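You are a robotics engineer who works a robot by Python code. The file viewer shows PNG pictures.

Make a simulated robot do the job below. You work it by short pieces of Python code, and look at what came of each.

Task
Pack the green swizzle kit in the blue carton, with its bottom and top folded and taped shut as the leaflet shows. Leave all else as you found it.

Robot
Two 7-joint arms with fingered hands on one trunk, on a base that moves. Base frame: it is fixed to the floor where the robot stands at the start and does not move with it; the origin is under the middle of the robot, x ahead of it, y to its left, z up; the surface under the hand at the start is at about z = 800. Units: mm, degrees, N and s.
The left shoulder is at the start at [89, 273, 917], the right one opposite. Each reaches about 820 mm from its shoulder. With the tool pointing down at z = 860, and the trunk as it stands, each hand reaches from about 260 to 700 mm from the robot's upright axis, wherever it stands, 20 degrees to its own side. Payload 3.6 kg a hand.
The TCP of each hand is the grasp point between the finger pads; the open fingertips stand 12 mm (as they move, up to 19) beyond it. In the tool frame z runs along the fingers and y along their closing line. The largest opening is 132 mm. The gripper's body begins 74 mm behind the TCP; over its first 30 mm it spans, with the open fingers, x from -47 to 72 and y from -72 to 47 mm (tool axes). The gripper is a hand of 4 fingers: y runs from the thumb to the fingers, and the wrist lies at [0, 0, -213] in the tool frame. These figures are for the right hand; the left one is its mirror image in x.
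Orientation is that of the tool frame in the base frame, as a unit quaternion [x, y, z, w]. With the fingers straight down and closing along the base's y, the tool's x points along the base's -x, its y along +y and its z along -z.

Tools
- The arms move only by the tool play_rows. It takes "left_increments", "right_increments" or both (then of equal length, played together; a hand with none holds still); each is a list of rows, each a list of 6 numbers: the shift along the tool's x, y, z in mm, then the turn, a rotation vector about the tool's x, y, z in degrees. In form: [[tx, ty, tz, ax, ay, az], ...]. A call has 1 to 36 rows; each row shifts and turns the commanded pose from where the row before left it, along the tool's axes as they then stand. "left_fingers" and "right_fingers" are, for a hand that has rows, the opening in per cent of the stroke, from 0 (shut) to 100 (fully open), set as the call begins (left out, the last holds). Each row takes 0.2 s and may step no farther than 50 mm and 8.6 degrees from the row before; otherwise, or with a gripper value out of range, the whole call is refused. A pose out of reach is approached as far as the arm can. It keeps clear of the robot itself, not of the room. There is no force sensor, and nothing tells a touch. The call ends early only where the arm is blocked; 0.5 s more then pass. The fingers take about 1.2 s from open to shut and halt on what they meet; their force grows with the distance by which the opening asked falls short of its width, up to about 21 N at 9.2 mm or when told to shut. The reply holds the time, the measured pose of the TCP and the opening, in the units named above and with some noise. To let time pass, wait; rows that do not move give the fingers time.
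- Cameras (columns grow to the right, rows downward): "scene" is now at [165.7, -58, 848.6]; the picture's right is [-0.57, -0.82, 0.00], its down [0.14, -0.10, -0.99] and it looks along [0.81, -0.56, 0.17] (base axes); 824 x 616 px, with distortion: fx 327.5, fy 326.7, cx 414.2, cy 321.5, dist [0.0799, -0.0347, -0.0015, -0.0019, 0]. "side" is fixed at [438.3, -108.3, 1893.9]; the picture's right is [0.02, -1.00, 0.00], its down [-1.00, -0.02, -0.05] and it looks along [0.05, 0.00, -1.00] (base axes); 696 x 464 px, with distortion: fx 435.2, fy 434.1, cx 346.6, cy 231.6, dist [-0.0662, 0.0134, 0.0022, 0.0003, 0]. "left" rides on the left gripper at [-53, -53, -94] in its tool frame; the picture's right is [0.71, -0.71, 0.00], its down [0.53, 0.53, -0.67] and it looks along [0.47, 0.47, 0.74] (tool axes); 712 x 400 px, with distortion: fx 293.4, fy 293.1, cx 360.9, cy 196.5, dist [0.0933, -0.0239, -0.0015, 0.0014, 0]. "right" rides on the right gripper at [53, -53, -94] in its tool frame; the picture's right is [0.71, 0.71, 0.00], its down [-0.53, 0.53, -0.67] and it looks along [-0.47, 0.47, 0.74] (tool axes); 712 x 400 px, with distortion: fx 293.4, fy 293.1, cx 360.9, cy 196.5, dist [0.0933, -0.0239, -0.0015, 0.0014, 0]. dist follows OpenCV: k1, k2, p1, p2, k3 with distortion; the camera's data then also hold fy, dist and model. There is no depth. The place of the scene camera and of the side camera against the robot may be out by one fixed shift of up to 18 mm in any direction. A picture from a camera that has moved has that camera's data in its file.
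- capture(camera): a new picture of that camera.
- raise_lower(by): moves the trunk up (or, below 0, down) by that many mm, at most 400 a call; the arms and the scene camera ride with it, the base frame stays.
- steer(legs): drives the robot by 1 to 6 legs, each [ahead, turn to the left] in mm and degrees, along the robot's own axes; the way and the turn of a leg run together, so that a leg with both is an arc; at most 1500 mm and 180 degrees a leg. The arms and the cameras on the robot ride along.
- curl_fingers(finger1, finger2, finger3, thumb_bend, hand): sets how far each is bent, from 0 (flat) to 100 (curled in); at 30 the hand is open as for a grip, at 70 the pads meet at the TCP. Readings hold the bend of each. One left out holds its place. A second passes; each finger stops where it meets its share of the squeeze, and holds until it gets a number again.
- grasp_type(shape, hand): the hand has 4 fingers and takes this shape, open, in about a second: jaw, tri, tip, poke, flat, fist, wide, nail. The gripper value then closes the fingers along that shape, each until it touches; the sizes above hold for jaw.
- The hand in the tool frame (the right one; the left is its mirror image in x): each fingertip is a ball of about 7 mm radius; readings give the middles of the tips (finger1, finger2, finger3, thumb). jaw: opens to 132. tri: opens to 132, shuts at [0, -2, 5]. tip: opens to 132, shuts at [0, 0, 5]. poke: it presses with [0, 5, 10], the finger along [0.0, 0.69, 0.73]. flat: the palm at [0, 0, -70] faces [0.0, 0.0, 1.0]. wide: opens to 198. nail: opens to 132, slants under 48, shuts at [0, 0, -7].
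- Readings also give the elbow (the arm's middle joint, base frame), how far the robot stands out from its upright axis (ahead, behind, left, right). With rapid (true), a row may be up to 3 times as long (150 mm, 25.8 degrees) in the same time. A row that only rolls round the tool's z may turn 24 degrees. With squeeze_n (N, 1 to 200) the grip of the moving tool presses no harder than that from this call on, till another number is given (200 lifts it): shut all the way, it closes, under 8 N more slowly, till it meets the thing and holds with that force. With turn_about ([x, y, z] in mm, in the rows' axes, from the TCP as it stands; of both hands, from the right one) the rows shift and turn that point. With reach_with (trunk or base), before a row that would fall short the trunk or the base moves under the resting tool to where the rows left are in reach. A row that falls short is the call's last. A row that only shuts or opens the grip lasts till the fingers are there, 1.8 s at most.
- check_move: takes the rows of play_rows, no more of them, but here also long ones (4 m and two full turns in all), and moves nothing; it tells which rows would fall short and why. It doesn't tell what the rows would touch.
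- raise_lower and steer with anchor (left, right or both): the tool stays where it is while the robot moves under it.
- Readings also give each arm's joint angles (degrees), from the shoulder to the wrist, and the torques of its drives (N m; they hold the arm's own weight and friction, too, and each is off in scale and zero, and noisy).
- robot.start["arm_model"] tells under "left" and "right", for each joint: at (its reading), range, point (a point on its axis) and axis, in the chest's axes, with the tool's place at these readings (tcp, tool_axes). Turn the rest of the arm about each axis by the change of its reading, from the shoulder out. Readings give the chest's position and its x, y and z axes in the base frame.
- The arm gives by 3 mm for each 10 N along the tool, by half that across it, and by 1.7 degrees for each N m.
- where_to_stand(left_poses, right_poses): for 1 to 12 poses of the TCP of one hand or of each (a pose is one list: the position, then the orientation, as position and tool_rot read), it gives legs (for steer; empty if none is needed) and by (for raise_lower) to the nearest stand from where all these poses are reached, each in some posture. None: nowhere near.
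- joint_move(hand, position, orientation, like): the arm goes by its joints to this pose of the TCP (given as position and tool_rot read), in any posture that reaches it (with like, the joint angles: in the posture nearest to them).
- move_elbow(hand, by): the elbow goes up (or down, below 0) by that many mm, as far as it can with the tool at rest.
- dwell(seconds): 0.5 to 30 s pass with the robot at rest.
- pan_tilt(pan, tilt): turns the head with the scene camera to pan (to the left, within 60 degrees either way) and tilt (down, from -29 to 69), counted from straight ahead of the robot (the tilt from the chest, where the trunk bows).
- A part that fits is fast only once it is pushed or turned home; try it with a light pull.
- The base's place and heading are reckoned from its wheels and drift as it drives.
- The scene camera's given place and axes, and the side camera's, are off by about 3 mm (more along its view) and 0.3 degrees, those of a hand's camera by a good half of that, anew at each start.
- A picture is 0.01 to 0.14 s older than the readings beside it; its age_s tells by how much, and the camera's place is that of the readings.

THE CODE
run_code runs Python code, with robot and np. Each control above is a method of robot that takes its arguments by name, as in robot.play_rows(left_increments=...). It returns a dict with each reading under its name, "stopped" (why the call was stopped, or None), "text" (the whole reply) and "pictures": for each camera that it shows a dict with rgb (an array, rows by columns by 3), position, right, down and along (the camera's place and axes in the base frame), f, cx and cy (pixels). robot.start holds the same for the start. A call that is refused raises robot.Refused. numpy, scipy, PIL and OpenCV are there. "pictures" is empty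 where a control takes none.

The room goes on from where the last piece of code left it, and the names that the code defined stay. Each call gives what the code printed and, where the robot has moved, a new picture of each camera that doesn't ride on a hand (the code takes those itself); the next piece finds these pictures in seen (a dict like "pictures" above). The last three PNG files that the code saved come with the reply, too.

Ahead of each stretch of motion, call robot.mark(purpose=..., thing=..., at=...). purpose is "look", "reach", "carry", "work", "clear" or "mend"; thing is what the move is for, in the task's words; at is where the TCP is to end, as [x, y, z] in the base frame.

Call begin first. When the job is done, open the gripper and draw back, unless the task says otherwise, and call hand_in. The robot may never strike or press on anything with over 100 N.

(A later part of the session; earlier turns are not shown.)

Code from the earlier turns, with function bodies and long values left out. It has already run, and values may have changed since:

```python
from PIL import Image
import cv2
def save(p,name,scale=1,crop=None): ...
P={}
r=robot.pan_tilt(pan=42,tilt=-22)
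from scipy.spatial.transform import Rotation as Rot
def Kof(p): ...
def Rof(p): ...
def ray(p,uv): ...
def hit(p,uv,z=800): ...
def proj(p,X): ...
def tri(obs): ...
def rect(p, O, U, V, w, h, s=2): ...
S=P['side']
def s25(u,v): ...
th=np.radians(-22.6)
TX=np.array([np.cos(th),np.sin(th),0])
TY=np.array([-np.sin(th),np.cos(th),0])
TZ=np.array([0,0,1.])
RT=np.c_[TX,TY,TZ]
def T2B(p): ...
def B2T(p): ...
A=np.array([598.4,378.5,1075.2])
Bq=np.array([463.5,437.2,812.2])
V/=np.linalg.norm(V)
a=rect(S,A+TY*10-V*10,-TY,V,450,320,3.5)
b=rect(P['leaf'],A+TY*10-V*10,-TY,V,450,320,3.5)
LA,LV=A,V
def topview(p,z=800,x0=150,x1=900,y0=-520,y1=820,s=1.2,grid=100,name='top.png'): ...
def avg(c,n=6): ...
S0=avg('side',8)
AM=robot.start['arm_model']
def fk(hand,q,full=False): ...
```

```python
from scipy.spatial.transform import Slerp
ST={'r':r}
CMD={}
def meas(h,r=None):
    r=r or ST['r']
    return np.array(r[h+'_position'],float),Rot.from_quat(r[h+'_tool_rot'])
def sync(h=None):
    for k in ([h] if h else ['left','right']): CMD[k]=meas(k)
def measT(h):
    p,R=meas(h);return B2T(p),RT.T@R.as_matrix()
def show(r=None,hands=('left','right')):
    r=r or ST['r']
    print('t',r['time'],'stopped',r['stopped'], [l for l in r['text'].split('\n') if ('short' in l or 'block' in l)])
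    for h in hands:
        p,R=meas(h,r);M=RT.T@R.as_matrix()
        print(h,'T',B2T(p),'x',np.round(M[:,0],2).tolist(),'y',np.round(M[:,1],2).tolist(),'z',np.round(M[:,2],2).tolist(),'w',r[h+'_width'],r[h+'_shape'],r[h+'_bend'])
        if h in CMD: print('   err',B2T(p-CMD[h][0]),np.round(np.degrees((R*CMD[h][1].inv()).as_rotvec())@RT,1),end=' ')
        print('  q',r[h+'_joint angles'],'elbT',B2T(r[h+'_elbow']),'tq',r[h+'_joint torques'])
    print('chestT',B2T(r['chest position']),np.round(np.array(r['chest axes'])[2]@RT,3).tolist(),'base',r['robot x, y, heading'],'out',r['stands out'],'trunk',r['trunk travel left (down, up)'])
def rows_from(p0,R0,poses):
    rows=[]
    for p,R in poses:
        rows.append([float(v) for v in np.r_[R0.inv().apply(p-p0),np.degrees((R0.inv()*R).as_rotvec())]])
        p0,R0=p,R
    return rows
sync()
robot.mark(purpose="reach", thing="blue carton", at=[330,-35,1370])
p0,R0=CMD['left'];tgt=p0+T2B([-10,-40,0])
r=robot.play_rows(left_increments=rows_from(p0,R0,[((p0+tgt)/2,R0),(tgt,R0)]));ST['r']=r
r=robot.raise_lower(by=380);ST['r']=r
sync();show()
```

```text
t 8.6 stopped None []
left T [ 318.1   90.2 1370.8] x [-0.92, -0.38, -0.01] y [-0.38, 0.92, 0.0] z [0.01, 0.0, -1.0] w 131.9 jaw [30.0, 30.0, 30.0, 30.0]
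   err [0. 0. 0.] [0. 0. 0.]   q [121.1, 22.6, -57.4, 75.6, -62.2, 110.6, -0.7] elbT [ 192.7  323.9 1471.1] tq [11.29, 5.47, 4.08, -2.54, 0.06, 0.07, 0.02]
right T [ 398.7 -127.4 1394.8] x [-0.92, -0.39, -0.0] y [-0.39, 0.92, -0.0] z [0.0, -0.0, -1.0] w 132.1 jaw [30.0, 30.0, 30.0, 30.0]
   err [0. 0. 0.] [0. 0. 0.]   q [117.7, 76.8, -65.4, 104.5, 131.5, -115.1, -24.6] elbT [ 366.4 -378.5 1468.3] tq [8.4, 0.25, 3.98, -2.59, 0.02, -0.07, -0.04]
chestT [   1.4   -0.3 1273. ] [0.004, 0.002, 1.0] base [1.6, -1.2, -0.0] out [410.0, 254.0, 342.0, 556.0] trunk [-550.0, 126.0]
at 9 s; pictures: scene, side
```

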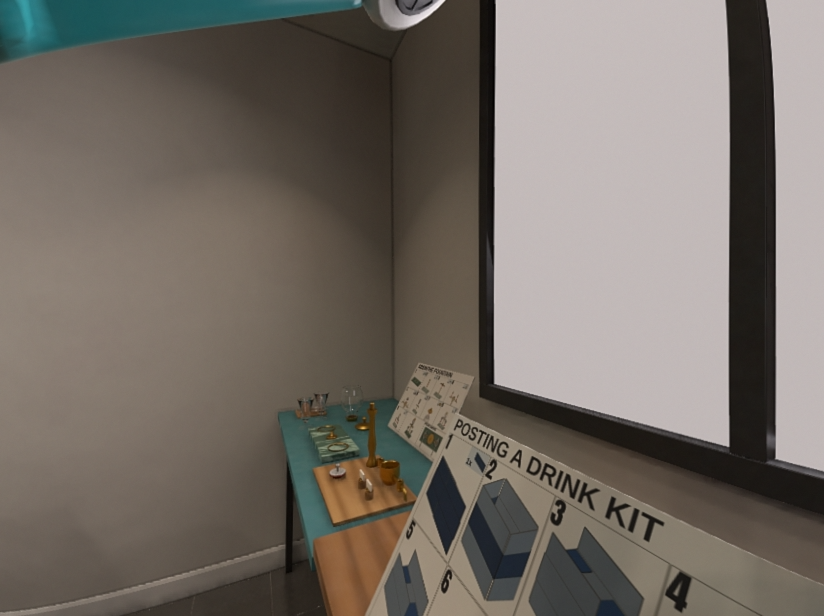

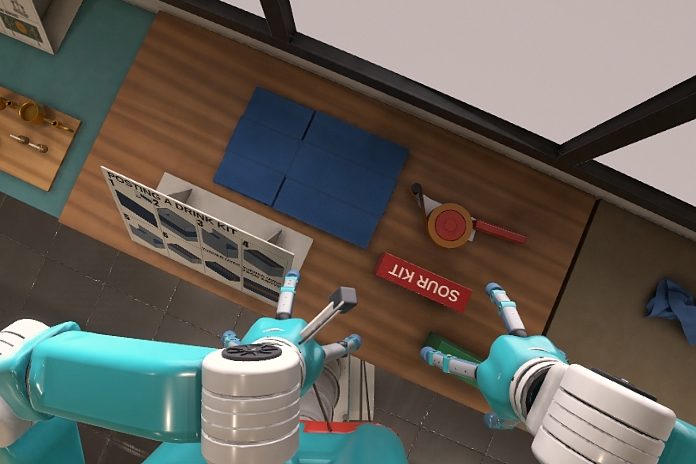

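```python
P['leaf2']=avg('scene',6)
robot.mark(purpose="look", thing="leaflet, blue carton and tape gun", at=[328,-39,1371])
r=robot.pan_tilt(pan=-10,tilt=42);ST['r']=r;show()
C1=avg('scene',8);print({k:v for k,v in C1.items() if k!='rgb'},B2T(C1['position']))
save(C1,'scene.png',2)
b=rect(P['leaf2'],LA+TY*10-LV*10,-TY,LV,240,180,6);Image.fromarray(b).save('b.png')
```

```text
t 10.2 stopped None []
left T [ 318.5   89.2 1373.1] x [-0.92, -0.38, 0.0] y [-0.38, 0.92, -0.0] z [-0.0, -0.0, -1.0] w 131.9 jaw [30.0, 30.0, 30.0, 30.0]
   err [ 0.4 -0.9  2.3] [-0.3  0.5 -0.1]   q [121.2, 22.4, -57.3, 75.2, -61.9, 110.8, -0.8] elbT [ 192.7  323.9 1471.1] tq [11.63, 6.1, 4.27, -2.38, -0.05, 0.01, 0.05]
right T [ 398.8 -127.4 1395.3] x [-0.92, -0.39, -0.0] y [-0.39, 0.92, -0.0] z [0.0, -0.0, -1.0] w 132.1 jaw [30.0, 30.0, 30.0, 30.0]
   err [ 0.1 -0.1  0.5] [-0.   0.1 -0. ]   q [117.8, 76.8, -65.4, 104.4, 131.5, -115.2, -24.6] elbT [ 366.4 -378.5 1468.3] tq [8.59, -0.1, 3.94, -2.24, -0.03, 0.02, -0.04]
chestT [   1.5   -0.2 1272.9] [0.004, 0.002, 1.0] base [1.6, -1.2, -0.0] out [409.0, 254.0, 342.0, 556.0] trunk [-550.0, 126.0]
{'position': array([ 171.5,  -16.7, 1143.8]), 'right': array([-0.2, -1. ,  0. ]), 'down': array([-0.7,  0.1, -0.7]), 'along': array([ 0.7, -0.1, -0.7]), 'f': 327.5, 'cx': 414.2, 'cy': 321.5, 'fy': 326.7, 'dist': array([ 0.1, -0. , -0. , -0. ,  0. ]), 'model': 'radial', 'age_s': 0.11} [ 164.7   50.5 1143.8]
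at 10 s; pictures: scene, side, scene.png, b.png
```

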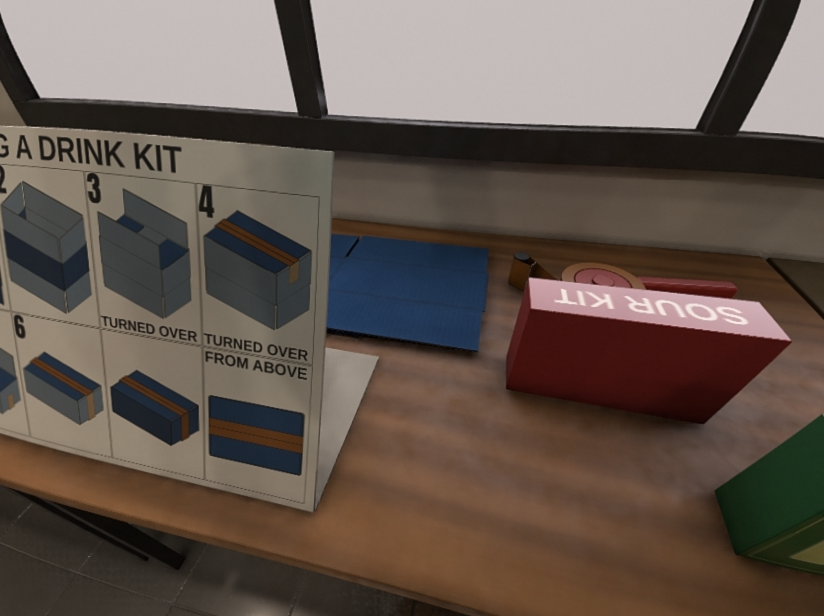

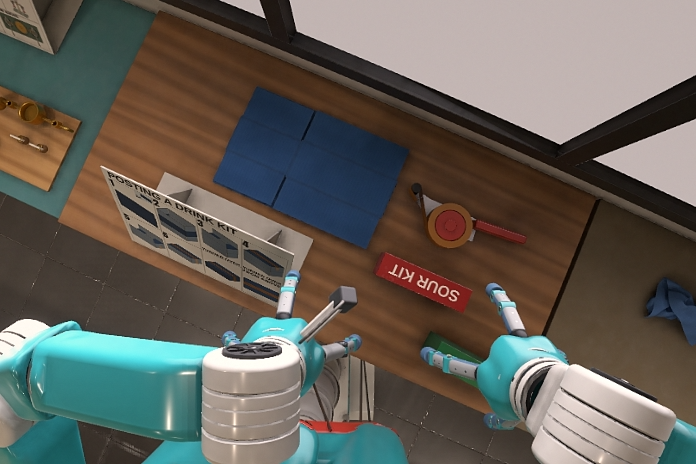

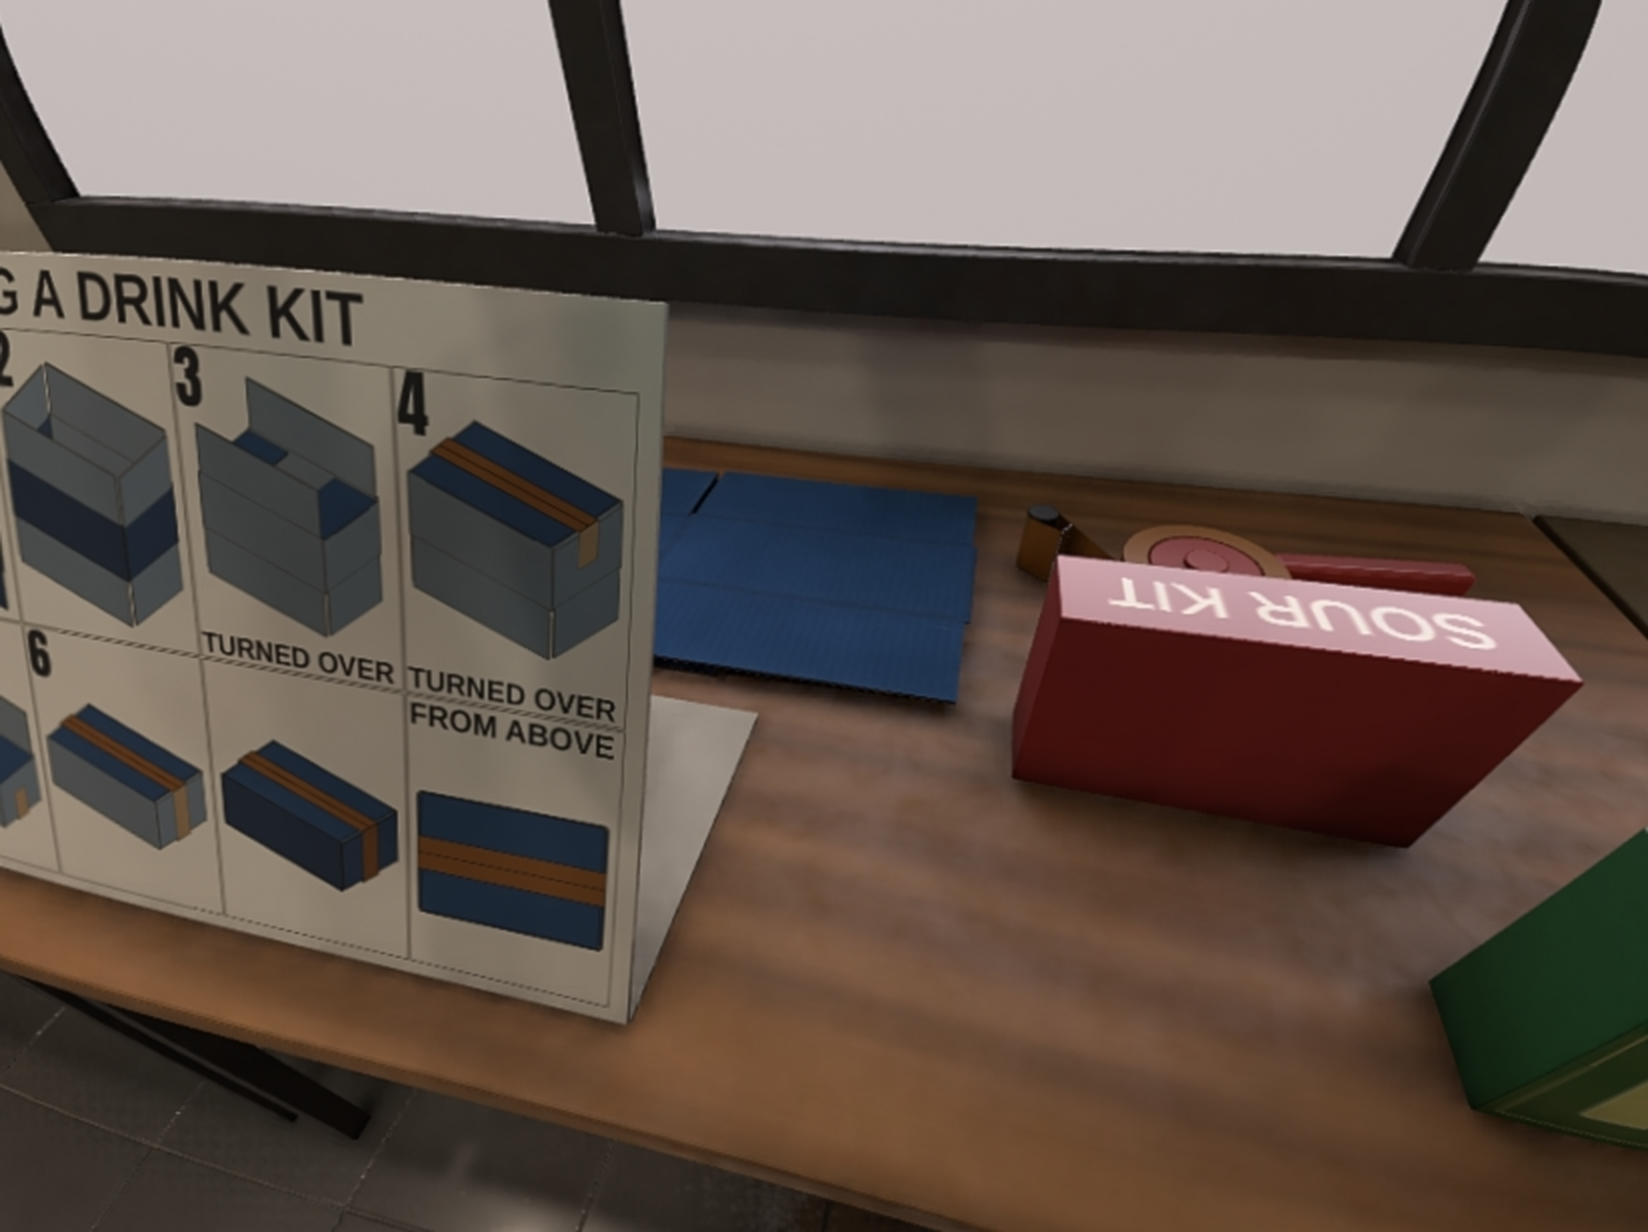

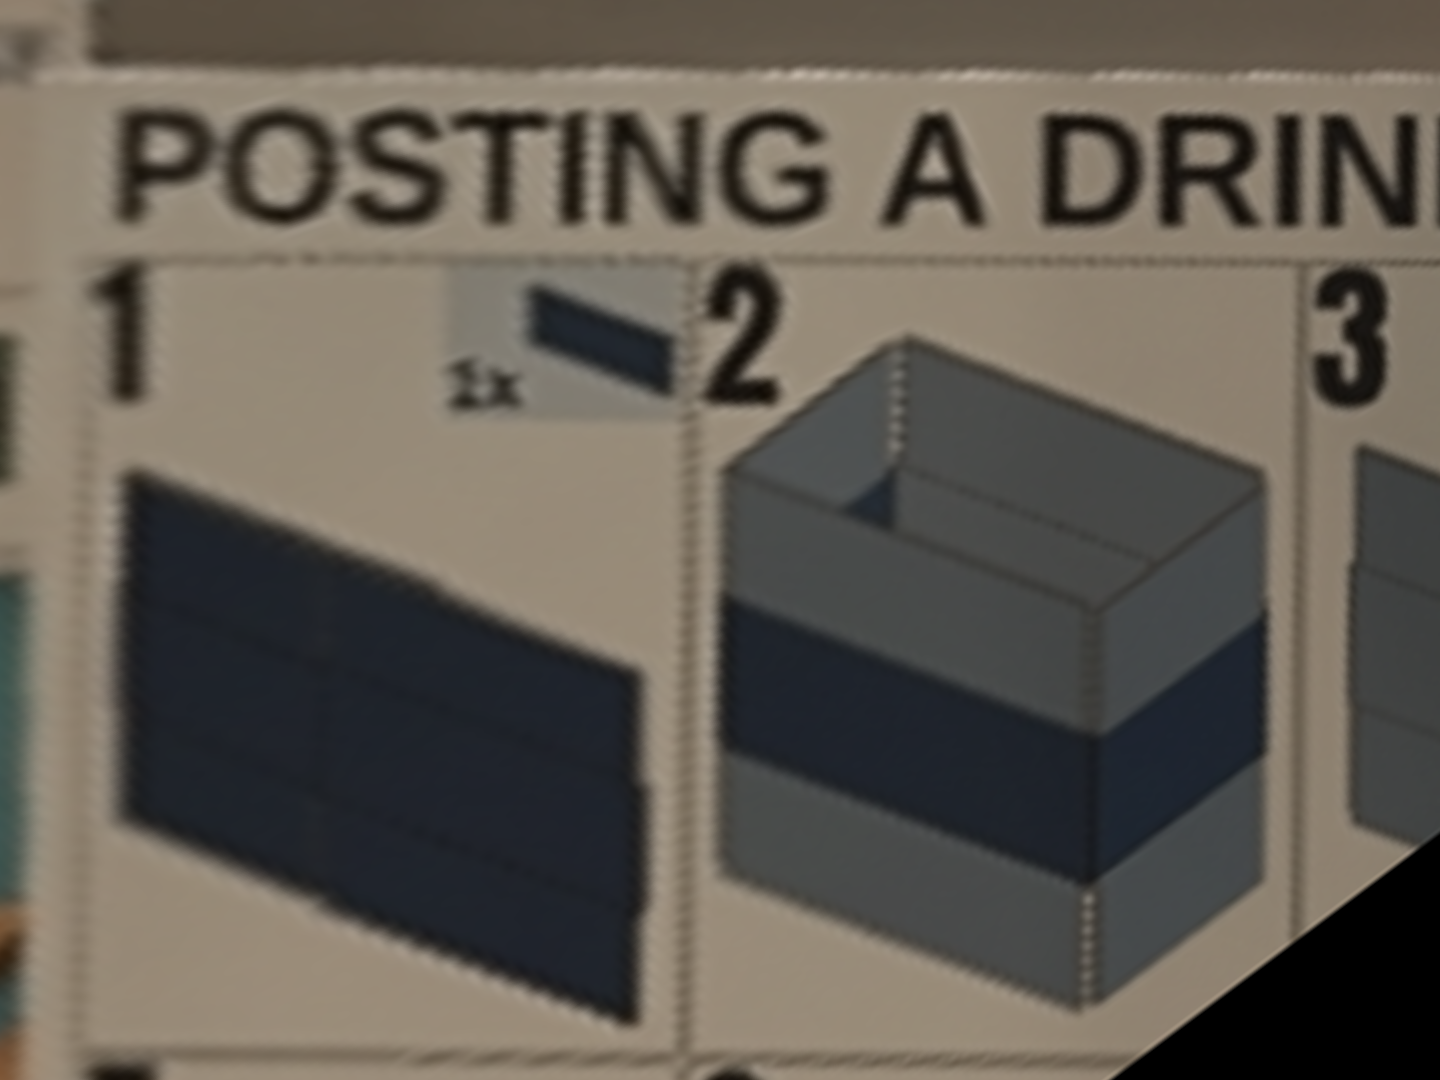

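```python
def c2(u,v): return ((u+.5)/2-.5,(v+.5)/2-.5)
S1=avg('side',8)
save(S1,'a.png',6,(230,260,480,464))
b=rect(C1,LA-TY*100-LV*10,-TY,LV,330,320,4.5);Image.fromarray(b).save('b.png')
save(robot.start['pictures']['scene'],'c.png',4,(0,360,400,480))
for n,a_,b_ in [('c near right',(916,621),(958,700)),('c far right',(1022,374),(977,497)),('slot far',(788,279),(722,474)),('slot far in',(755,350),(692,514)),
                ('foot FR',(784,600),(758,714)),('roller',(1041,470),(1042,513)),('hub',(1125,563),(1206,556)),('red top FL',(962,630),(1057,555)),('red top NL',(941,686),(1061,617)),('red top FR',(1180,727),(1518,603)),('table FR',(1492,497),(1522,513))]:
    X,e=tri([(S,s25(*a_)),(C1,c2(*b_))]);print(n,B2T(X),np.round(e,1))
```

```text
c near right [481.1  31.5 817.7] [0.4 0.4]
c far right [750.6  34.6 822.5] [0.7 0.7]
slot far [744.8 290.6 820.3] [2.1 2.1]
slot far in [664.1 291.1 820.6] [2.6 2.6]
foot FR [446.7 161.4 809.2] [1.8 1.8]
roller [660.6 -16.9 863.5] [1.5 1.5]
hub [ 609.8 -125.5  871. ] [0.2 0.2]
red top FL [486.3  -5.1 937.5] [0.3 0.3]
red top NL [434.   -7.1 935.8] [0.8 0.8]
red top FR [ 485.4 -214.5  939.9] [0.6 0.6]
table FR [ 837.  -454.8  812.5] [2. 2.]
at 10 s; pictures: a.png, b.png, c.png
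```

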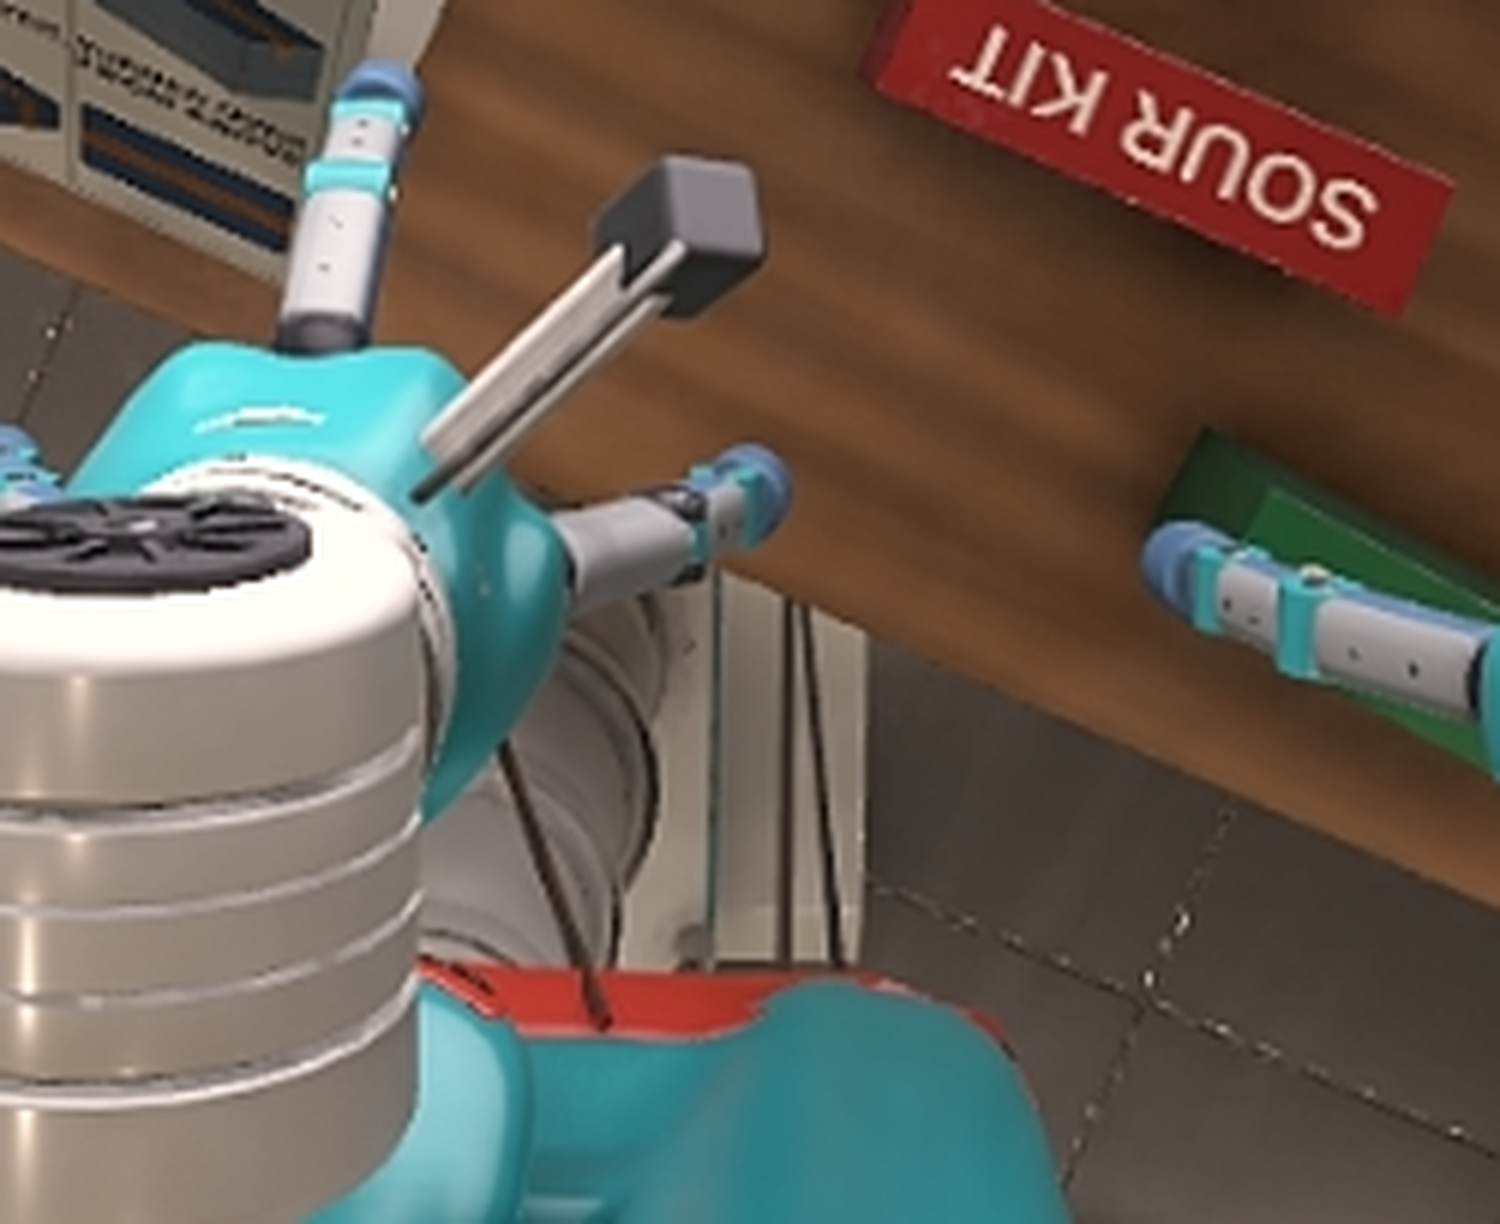

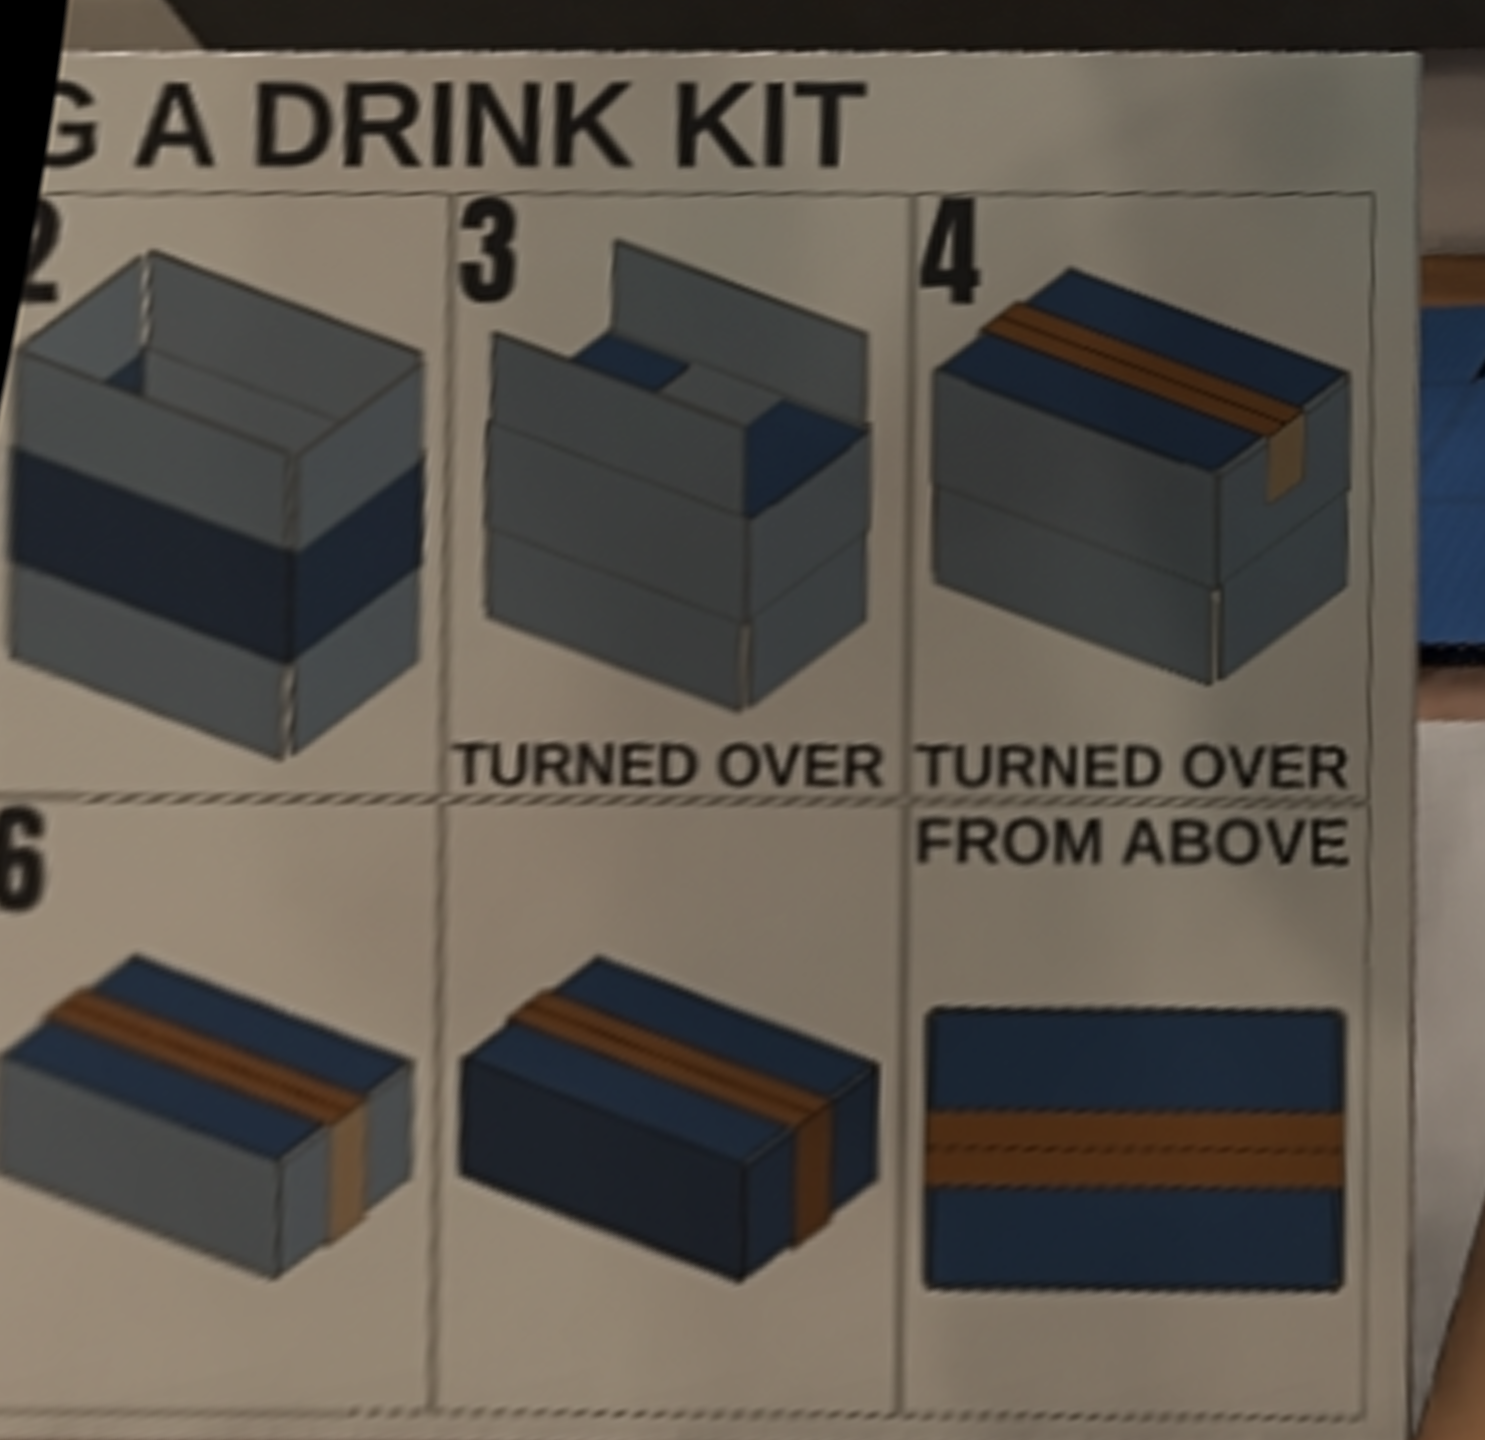

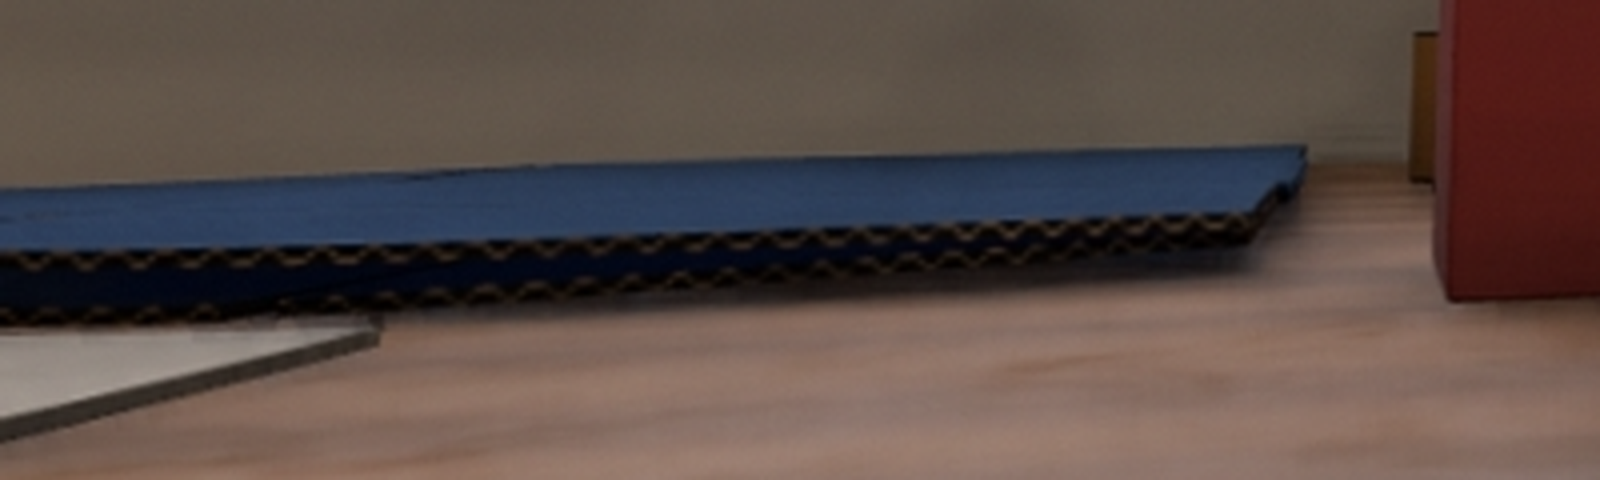

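```python
def tips(h,r=None):
    r=r or ST['r'];p,R=meas(h,r);return p+R.apply(np.array(r[h+'_fingertips']))
def overlay(p,pts,name,scale=3,crop=None,lines=(),rad=3):
    im=Image.fromarray(p['rgb']);crop=crop or (0,0,im.width,im.height)
    im=np.array(im.crop(crop).resize((int((crop[2]-crop[0])*scale),int((crop[3]-crop[1])*scale)),Image.LANCZOS))
    f=lambda X:((proj(p,X)-crop[:2])+.5)*scale-.5
    for L in lines:
        L=np.array(L,float)
        for a,b in zip(L[:-1],L[1:]):
            uv=f(np.linspace(a,b,12))
            if uv.min()>-5000: cv2.polylines(im,[np.round(uv*16).astype(np.int32)],False,(255,255,0),1,cv2.LINE_AA,4)
    if len(pts):
        for u,v in f(pts):
            if u>-1000: cv2.circle(im,(int(round(u)),int(round(v))),rad,(255,0,0),-1)
    if name: Image.fromarray(im).save(name)
    return im
r0=robot.start
overlay(r0['pictures']['scene'],np.r_[tips('left',r0),tips('right',r0)],'a.png',2.7,(60,40,660,240))
overlay(S0,np.r_[tips('left',r0),tips('right',r0)],'b.png',7,(270,235,460,365))
overlay(S1,np.r_[tips('left'),tips('right')],'c.png',5,(205,255,530,445))
```

```text
at 10 s; pictures: a.png, b.png, c.png
```

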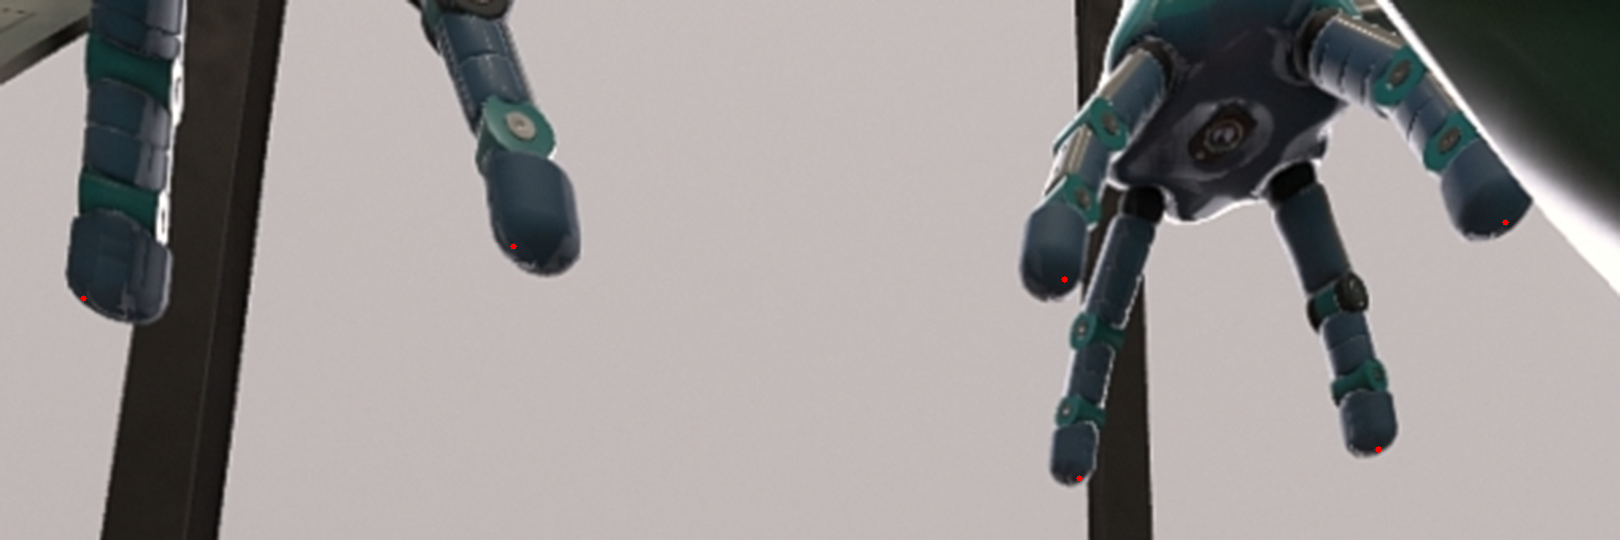

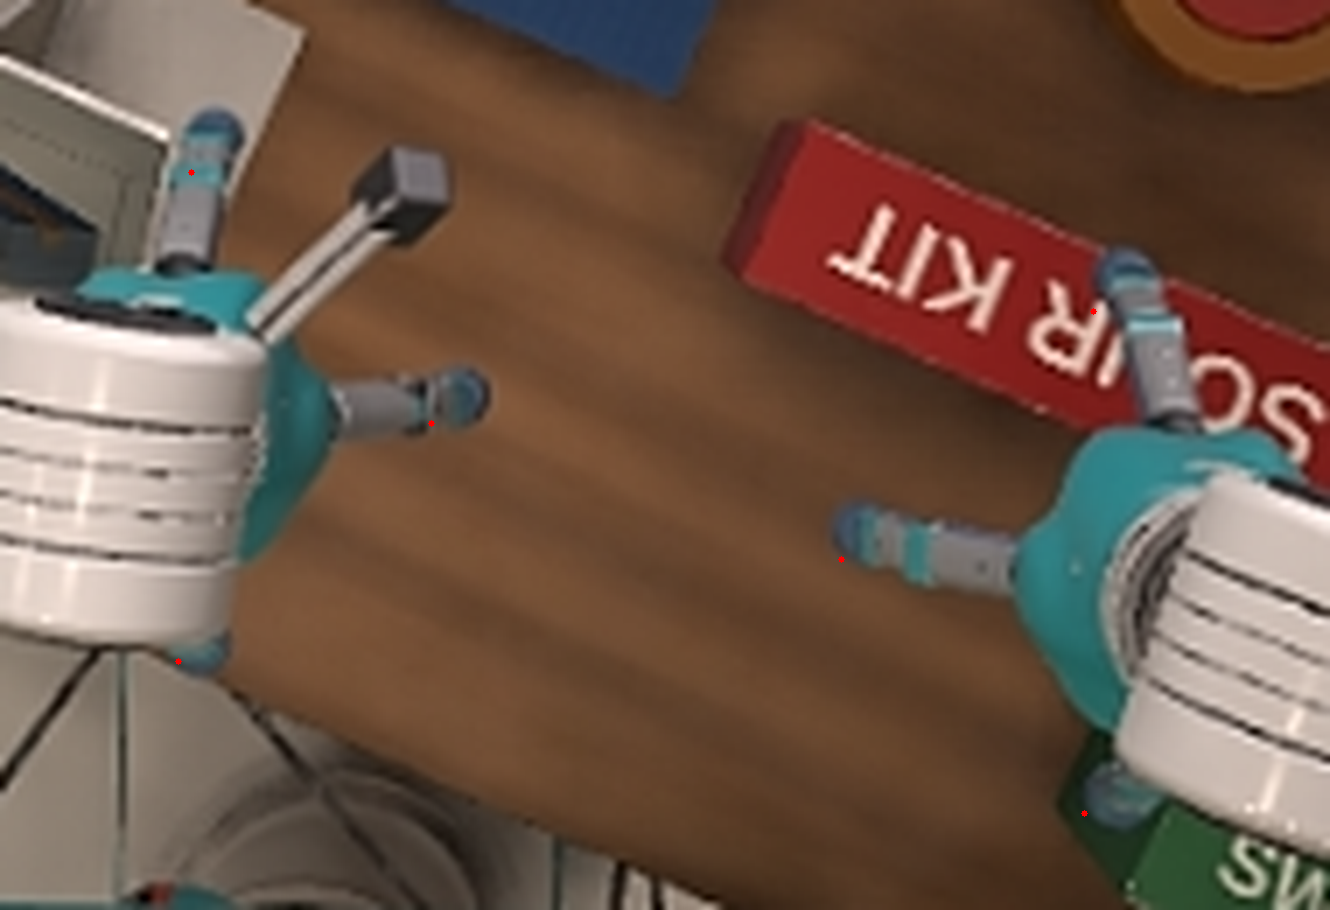

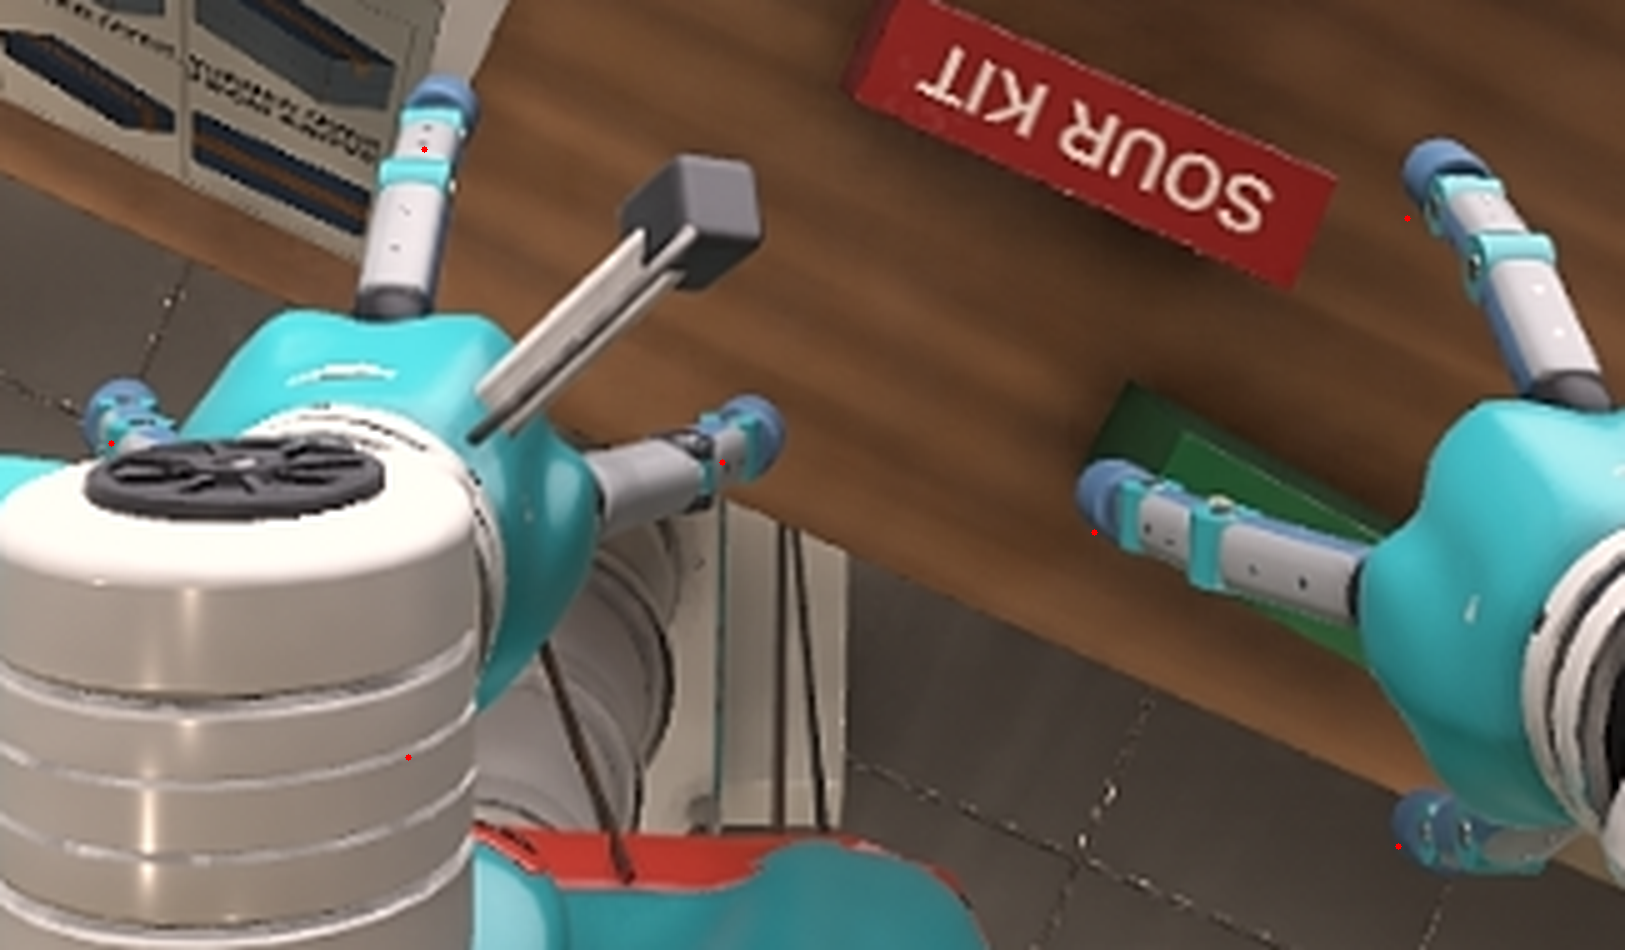

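```python
from scipy.optimize import least_squares
def uz(uv,scale,o): return (np.array(uv,float)+.5)/scale-.5+np.array(o[:2])
L0,R0_,L1,R1_=tips('left',r0),tips('right',r0),tips('left'),tips('right')
up=np.array([0,0,4.])
obs_s=[(S0,L0[0]+up,uz((214,140),7,(270,235))),(S0,L0[3]+up,uz((462,396),7,(270,235))),(S0,R0_[2]+up,uz((1122,280),7,(270,235))),(S0,R0_[1]+up,uz((860,532),7,(270,235))),(S0,R0_[0]+up,uz((1113,795),7,(270,235))),
 (S1,L1[0]+up,uz((443,108),5,(205,255))),(S1,L1[3]+up,uz((748,432),5,(205,255))),(S1,L1[1]+up,uz((120,414),5,(205,255))),(S1,R1_[2]+up,uz((1440,175),5,(205,255))),(S1,R1_[1]+up,uz((1113,496),5,(205,255))),(S1,R1_[0]+up,uz((1430,828),5,(205,255)))]
sc0=r0['pictures']['scene']
obs_c=[(sc0,L0[0],uz((122,292),2.7,(60,40))),(sc0,L0[3],uz((546,246),2.7,(60,40))),(sc0,R0_[1],uz((1052,275),2.7,(60,40))),(sc0,R0_[2],uz((1072,468),2.7,(60,40))),(sc0,R0_[3],uz((1370,436),2.7,(60,40))),(sc0,R0_[0],uz((1494,208),2.7,(60,40)))]
def sh(p,d): q=dict(p);q['position']=np.array(p['position'])+d;return q
for o in (obs_s,obs_c,obs_s+obs_c):
    s=least_squares(lambda d:np.concatenate([proj(sh(p,d),X)[0]-uv for p,X,uv in o]),[0,0,0]);print(s.x,np.round(s.fun,1))
```

```text
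[-9.3  5.  -4.7] [-1.2  0.1 -2.  -0.3 -0.8  0.1  0.3 -0.2 -0.7 -1.1 -0.2  1.  -0.8 -0.3  0.5 -0.4  0.3  1.3  2.2  0.8  0.5 -1.6]
[-5.7  5.2 -7.9] [ 0.9 -0.8 -3.1 -2.3  4.2 -0.9  2.3  0.2 -0.1  1.4 -2.5  3.3]
[-7.7  5.3 -8.8] [-1.4  0.9 -2.   0.7 -0.4  1.   0.6  0.9 -0.3  0.2 -0.5  2.5 -0.5  1.7 -0.2  1.6  1.7  3.   3.   3.   1.9  1.2  1.8 -0.2 -3.5 -1.4  2.4 -0.3  1.   0.2 -2.2
  1.6 -5.8  4.2]
at 10 s; pictures: none, as the robot has not moved
```

```python
DS={'side':np.array([-9,5,-6.]),'scene':np.array([-6,5,-8.]),'left':np.zeros(3),'right':np.zeros(3)}
def cap(c,n=4):
    p=avg(c,n);return sh(p,DS[c])
S0c,S1c,C1c,C0c=sh(S0,DS['side']),sh(S1,DS['side']),sh(C1,DS['scene']),sh(sc0,DS['scene'])
HL1=cap('left');HR1=cap('right')
save(HL1,'left.png',2);save(HR1,'right.png',2)
print(B2T(HL1['position']),B2T(HR1['position']))
```

```text
[ 388.1   62.5 1465.3] [ 369.5 -196.  1487.2]
at 10 s; pictures: left.png, right.png
```

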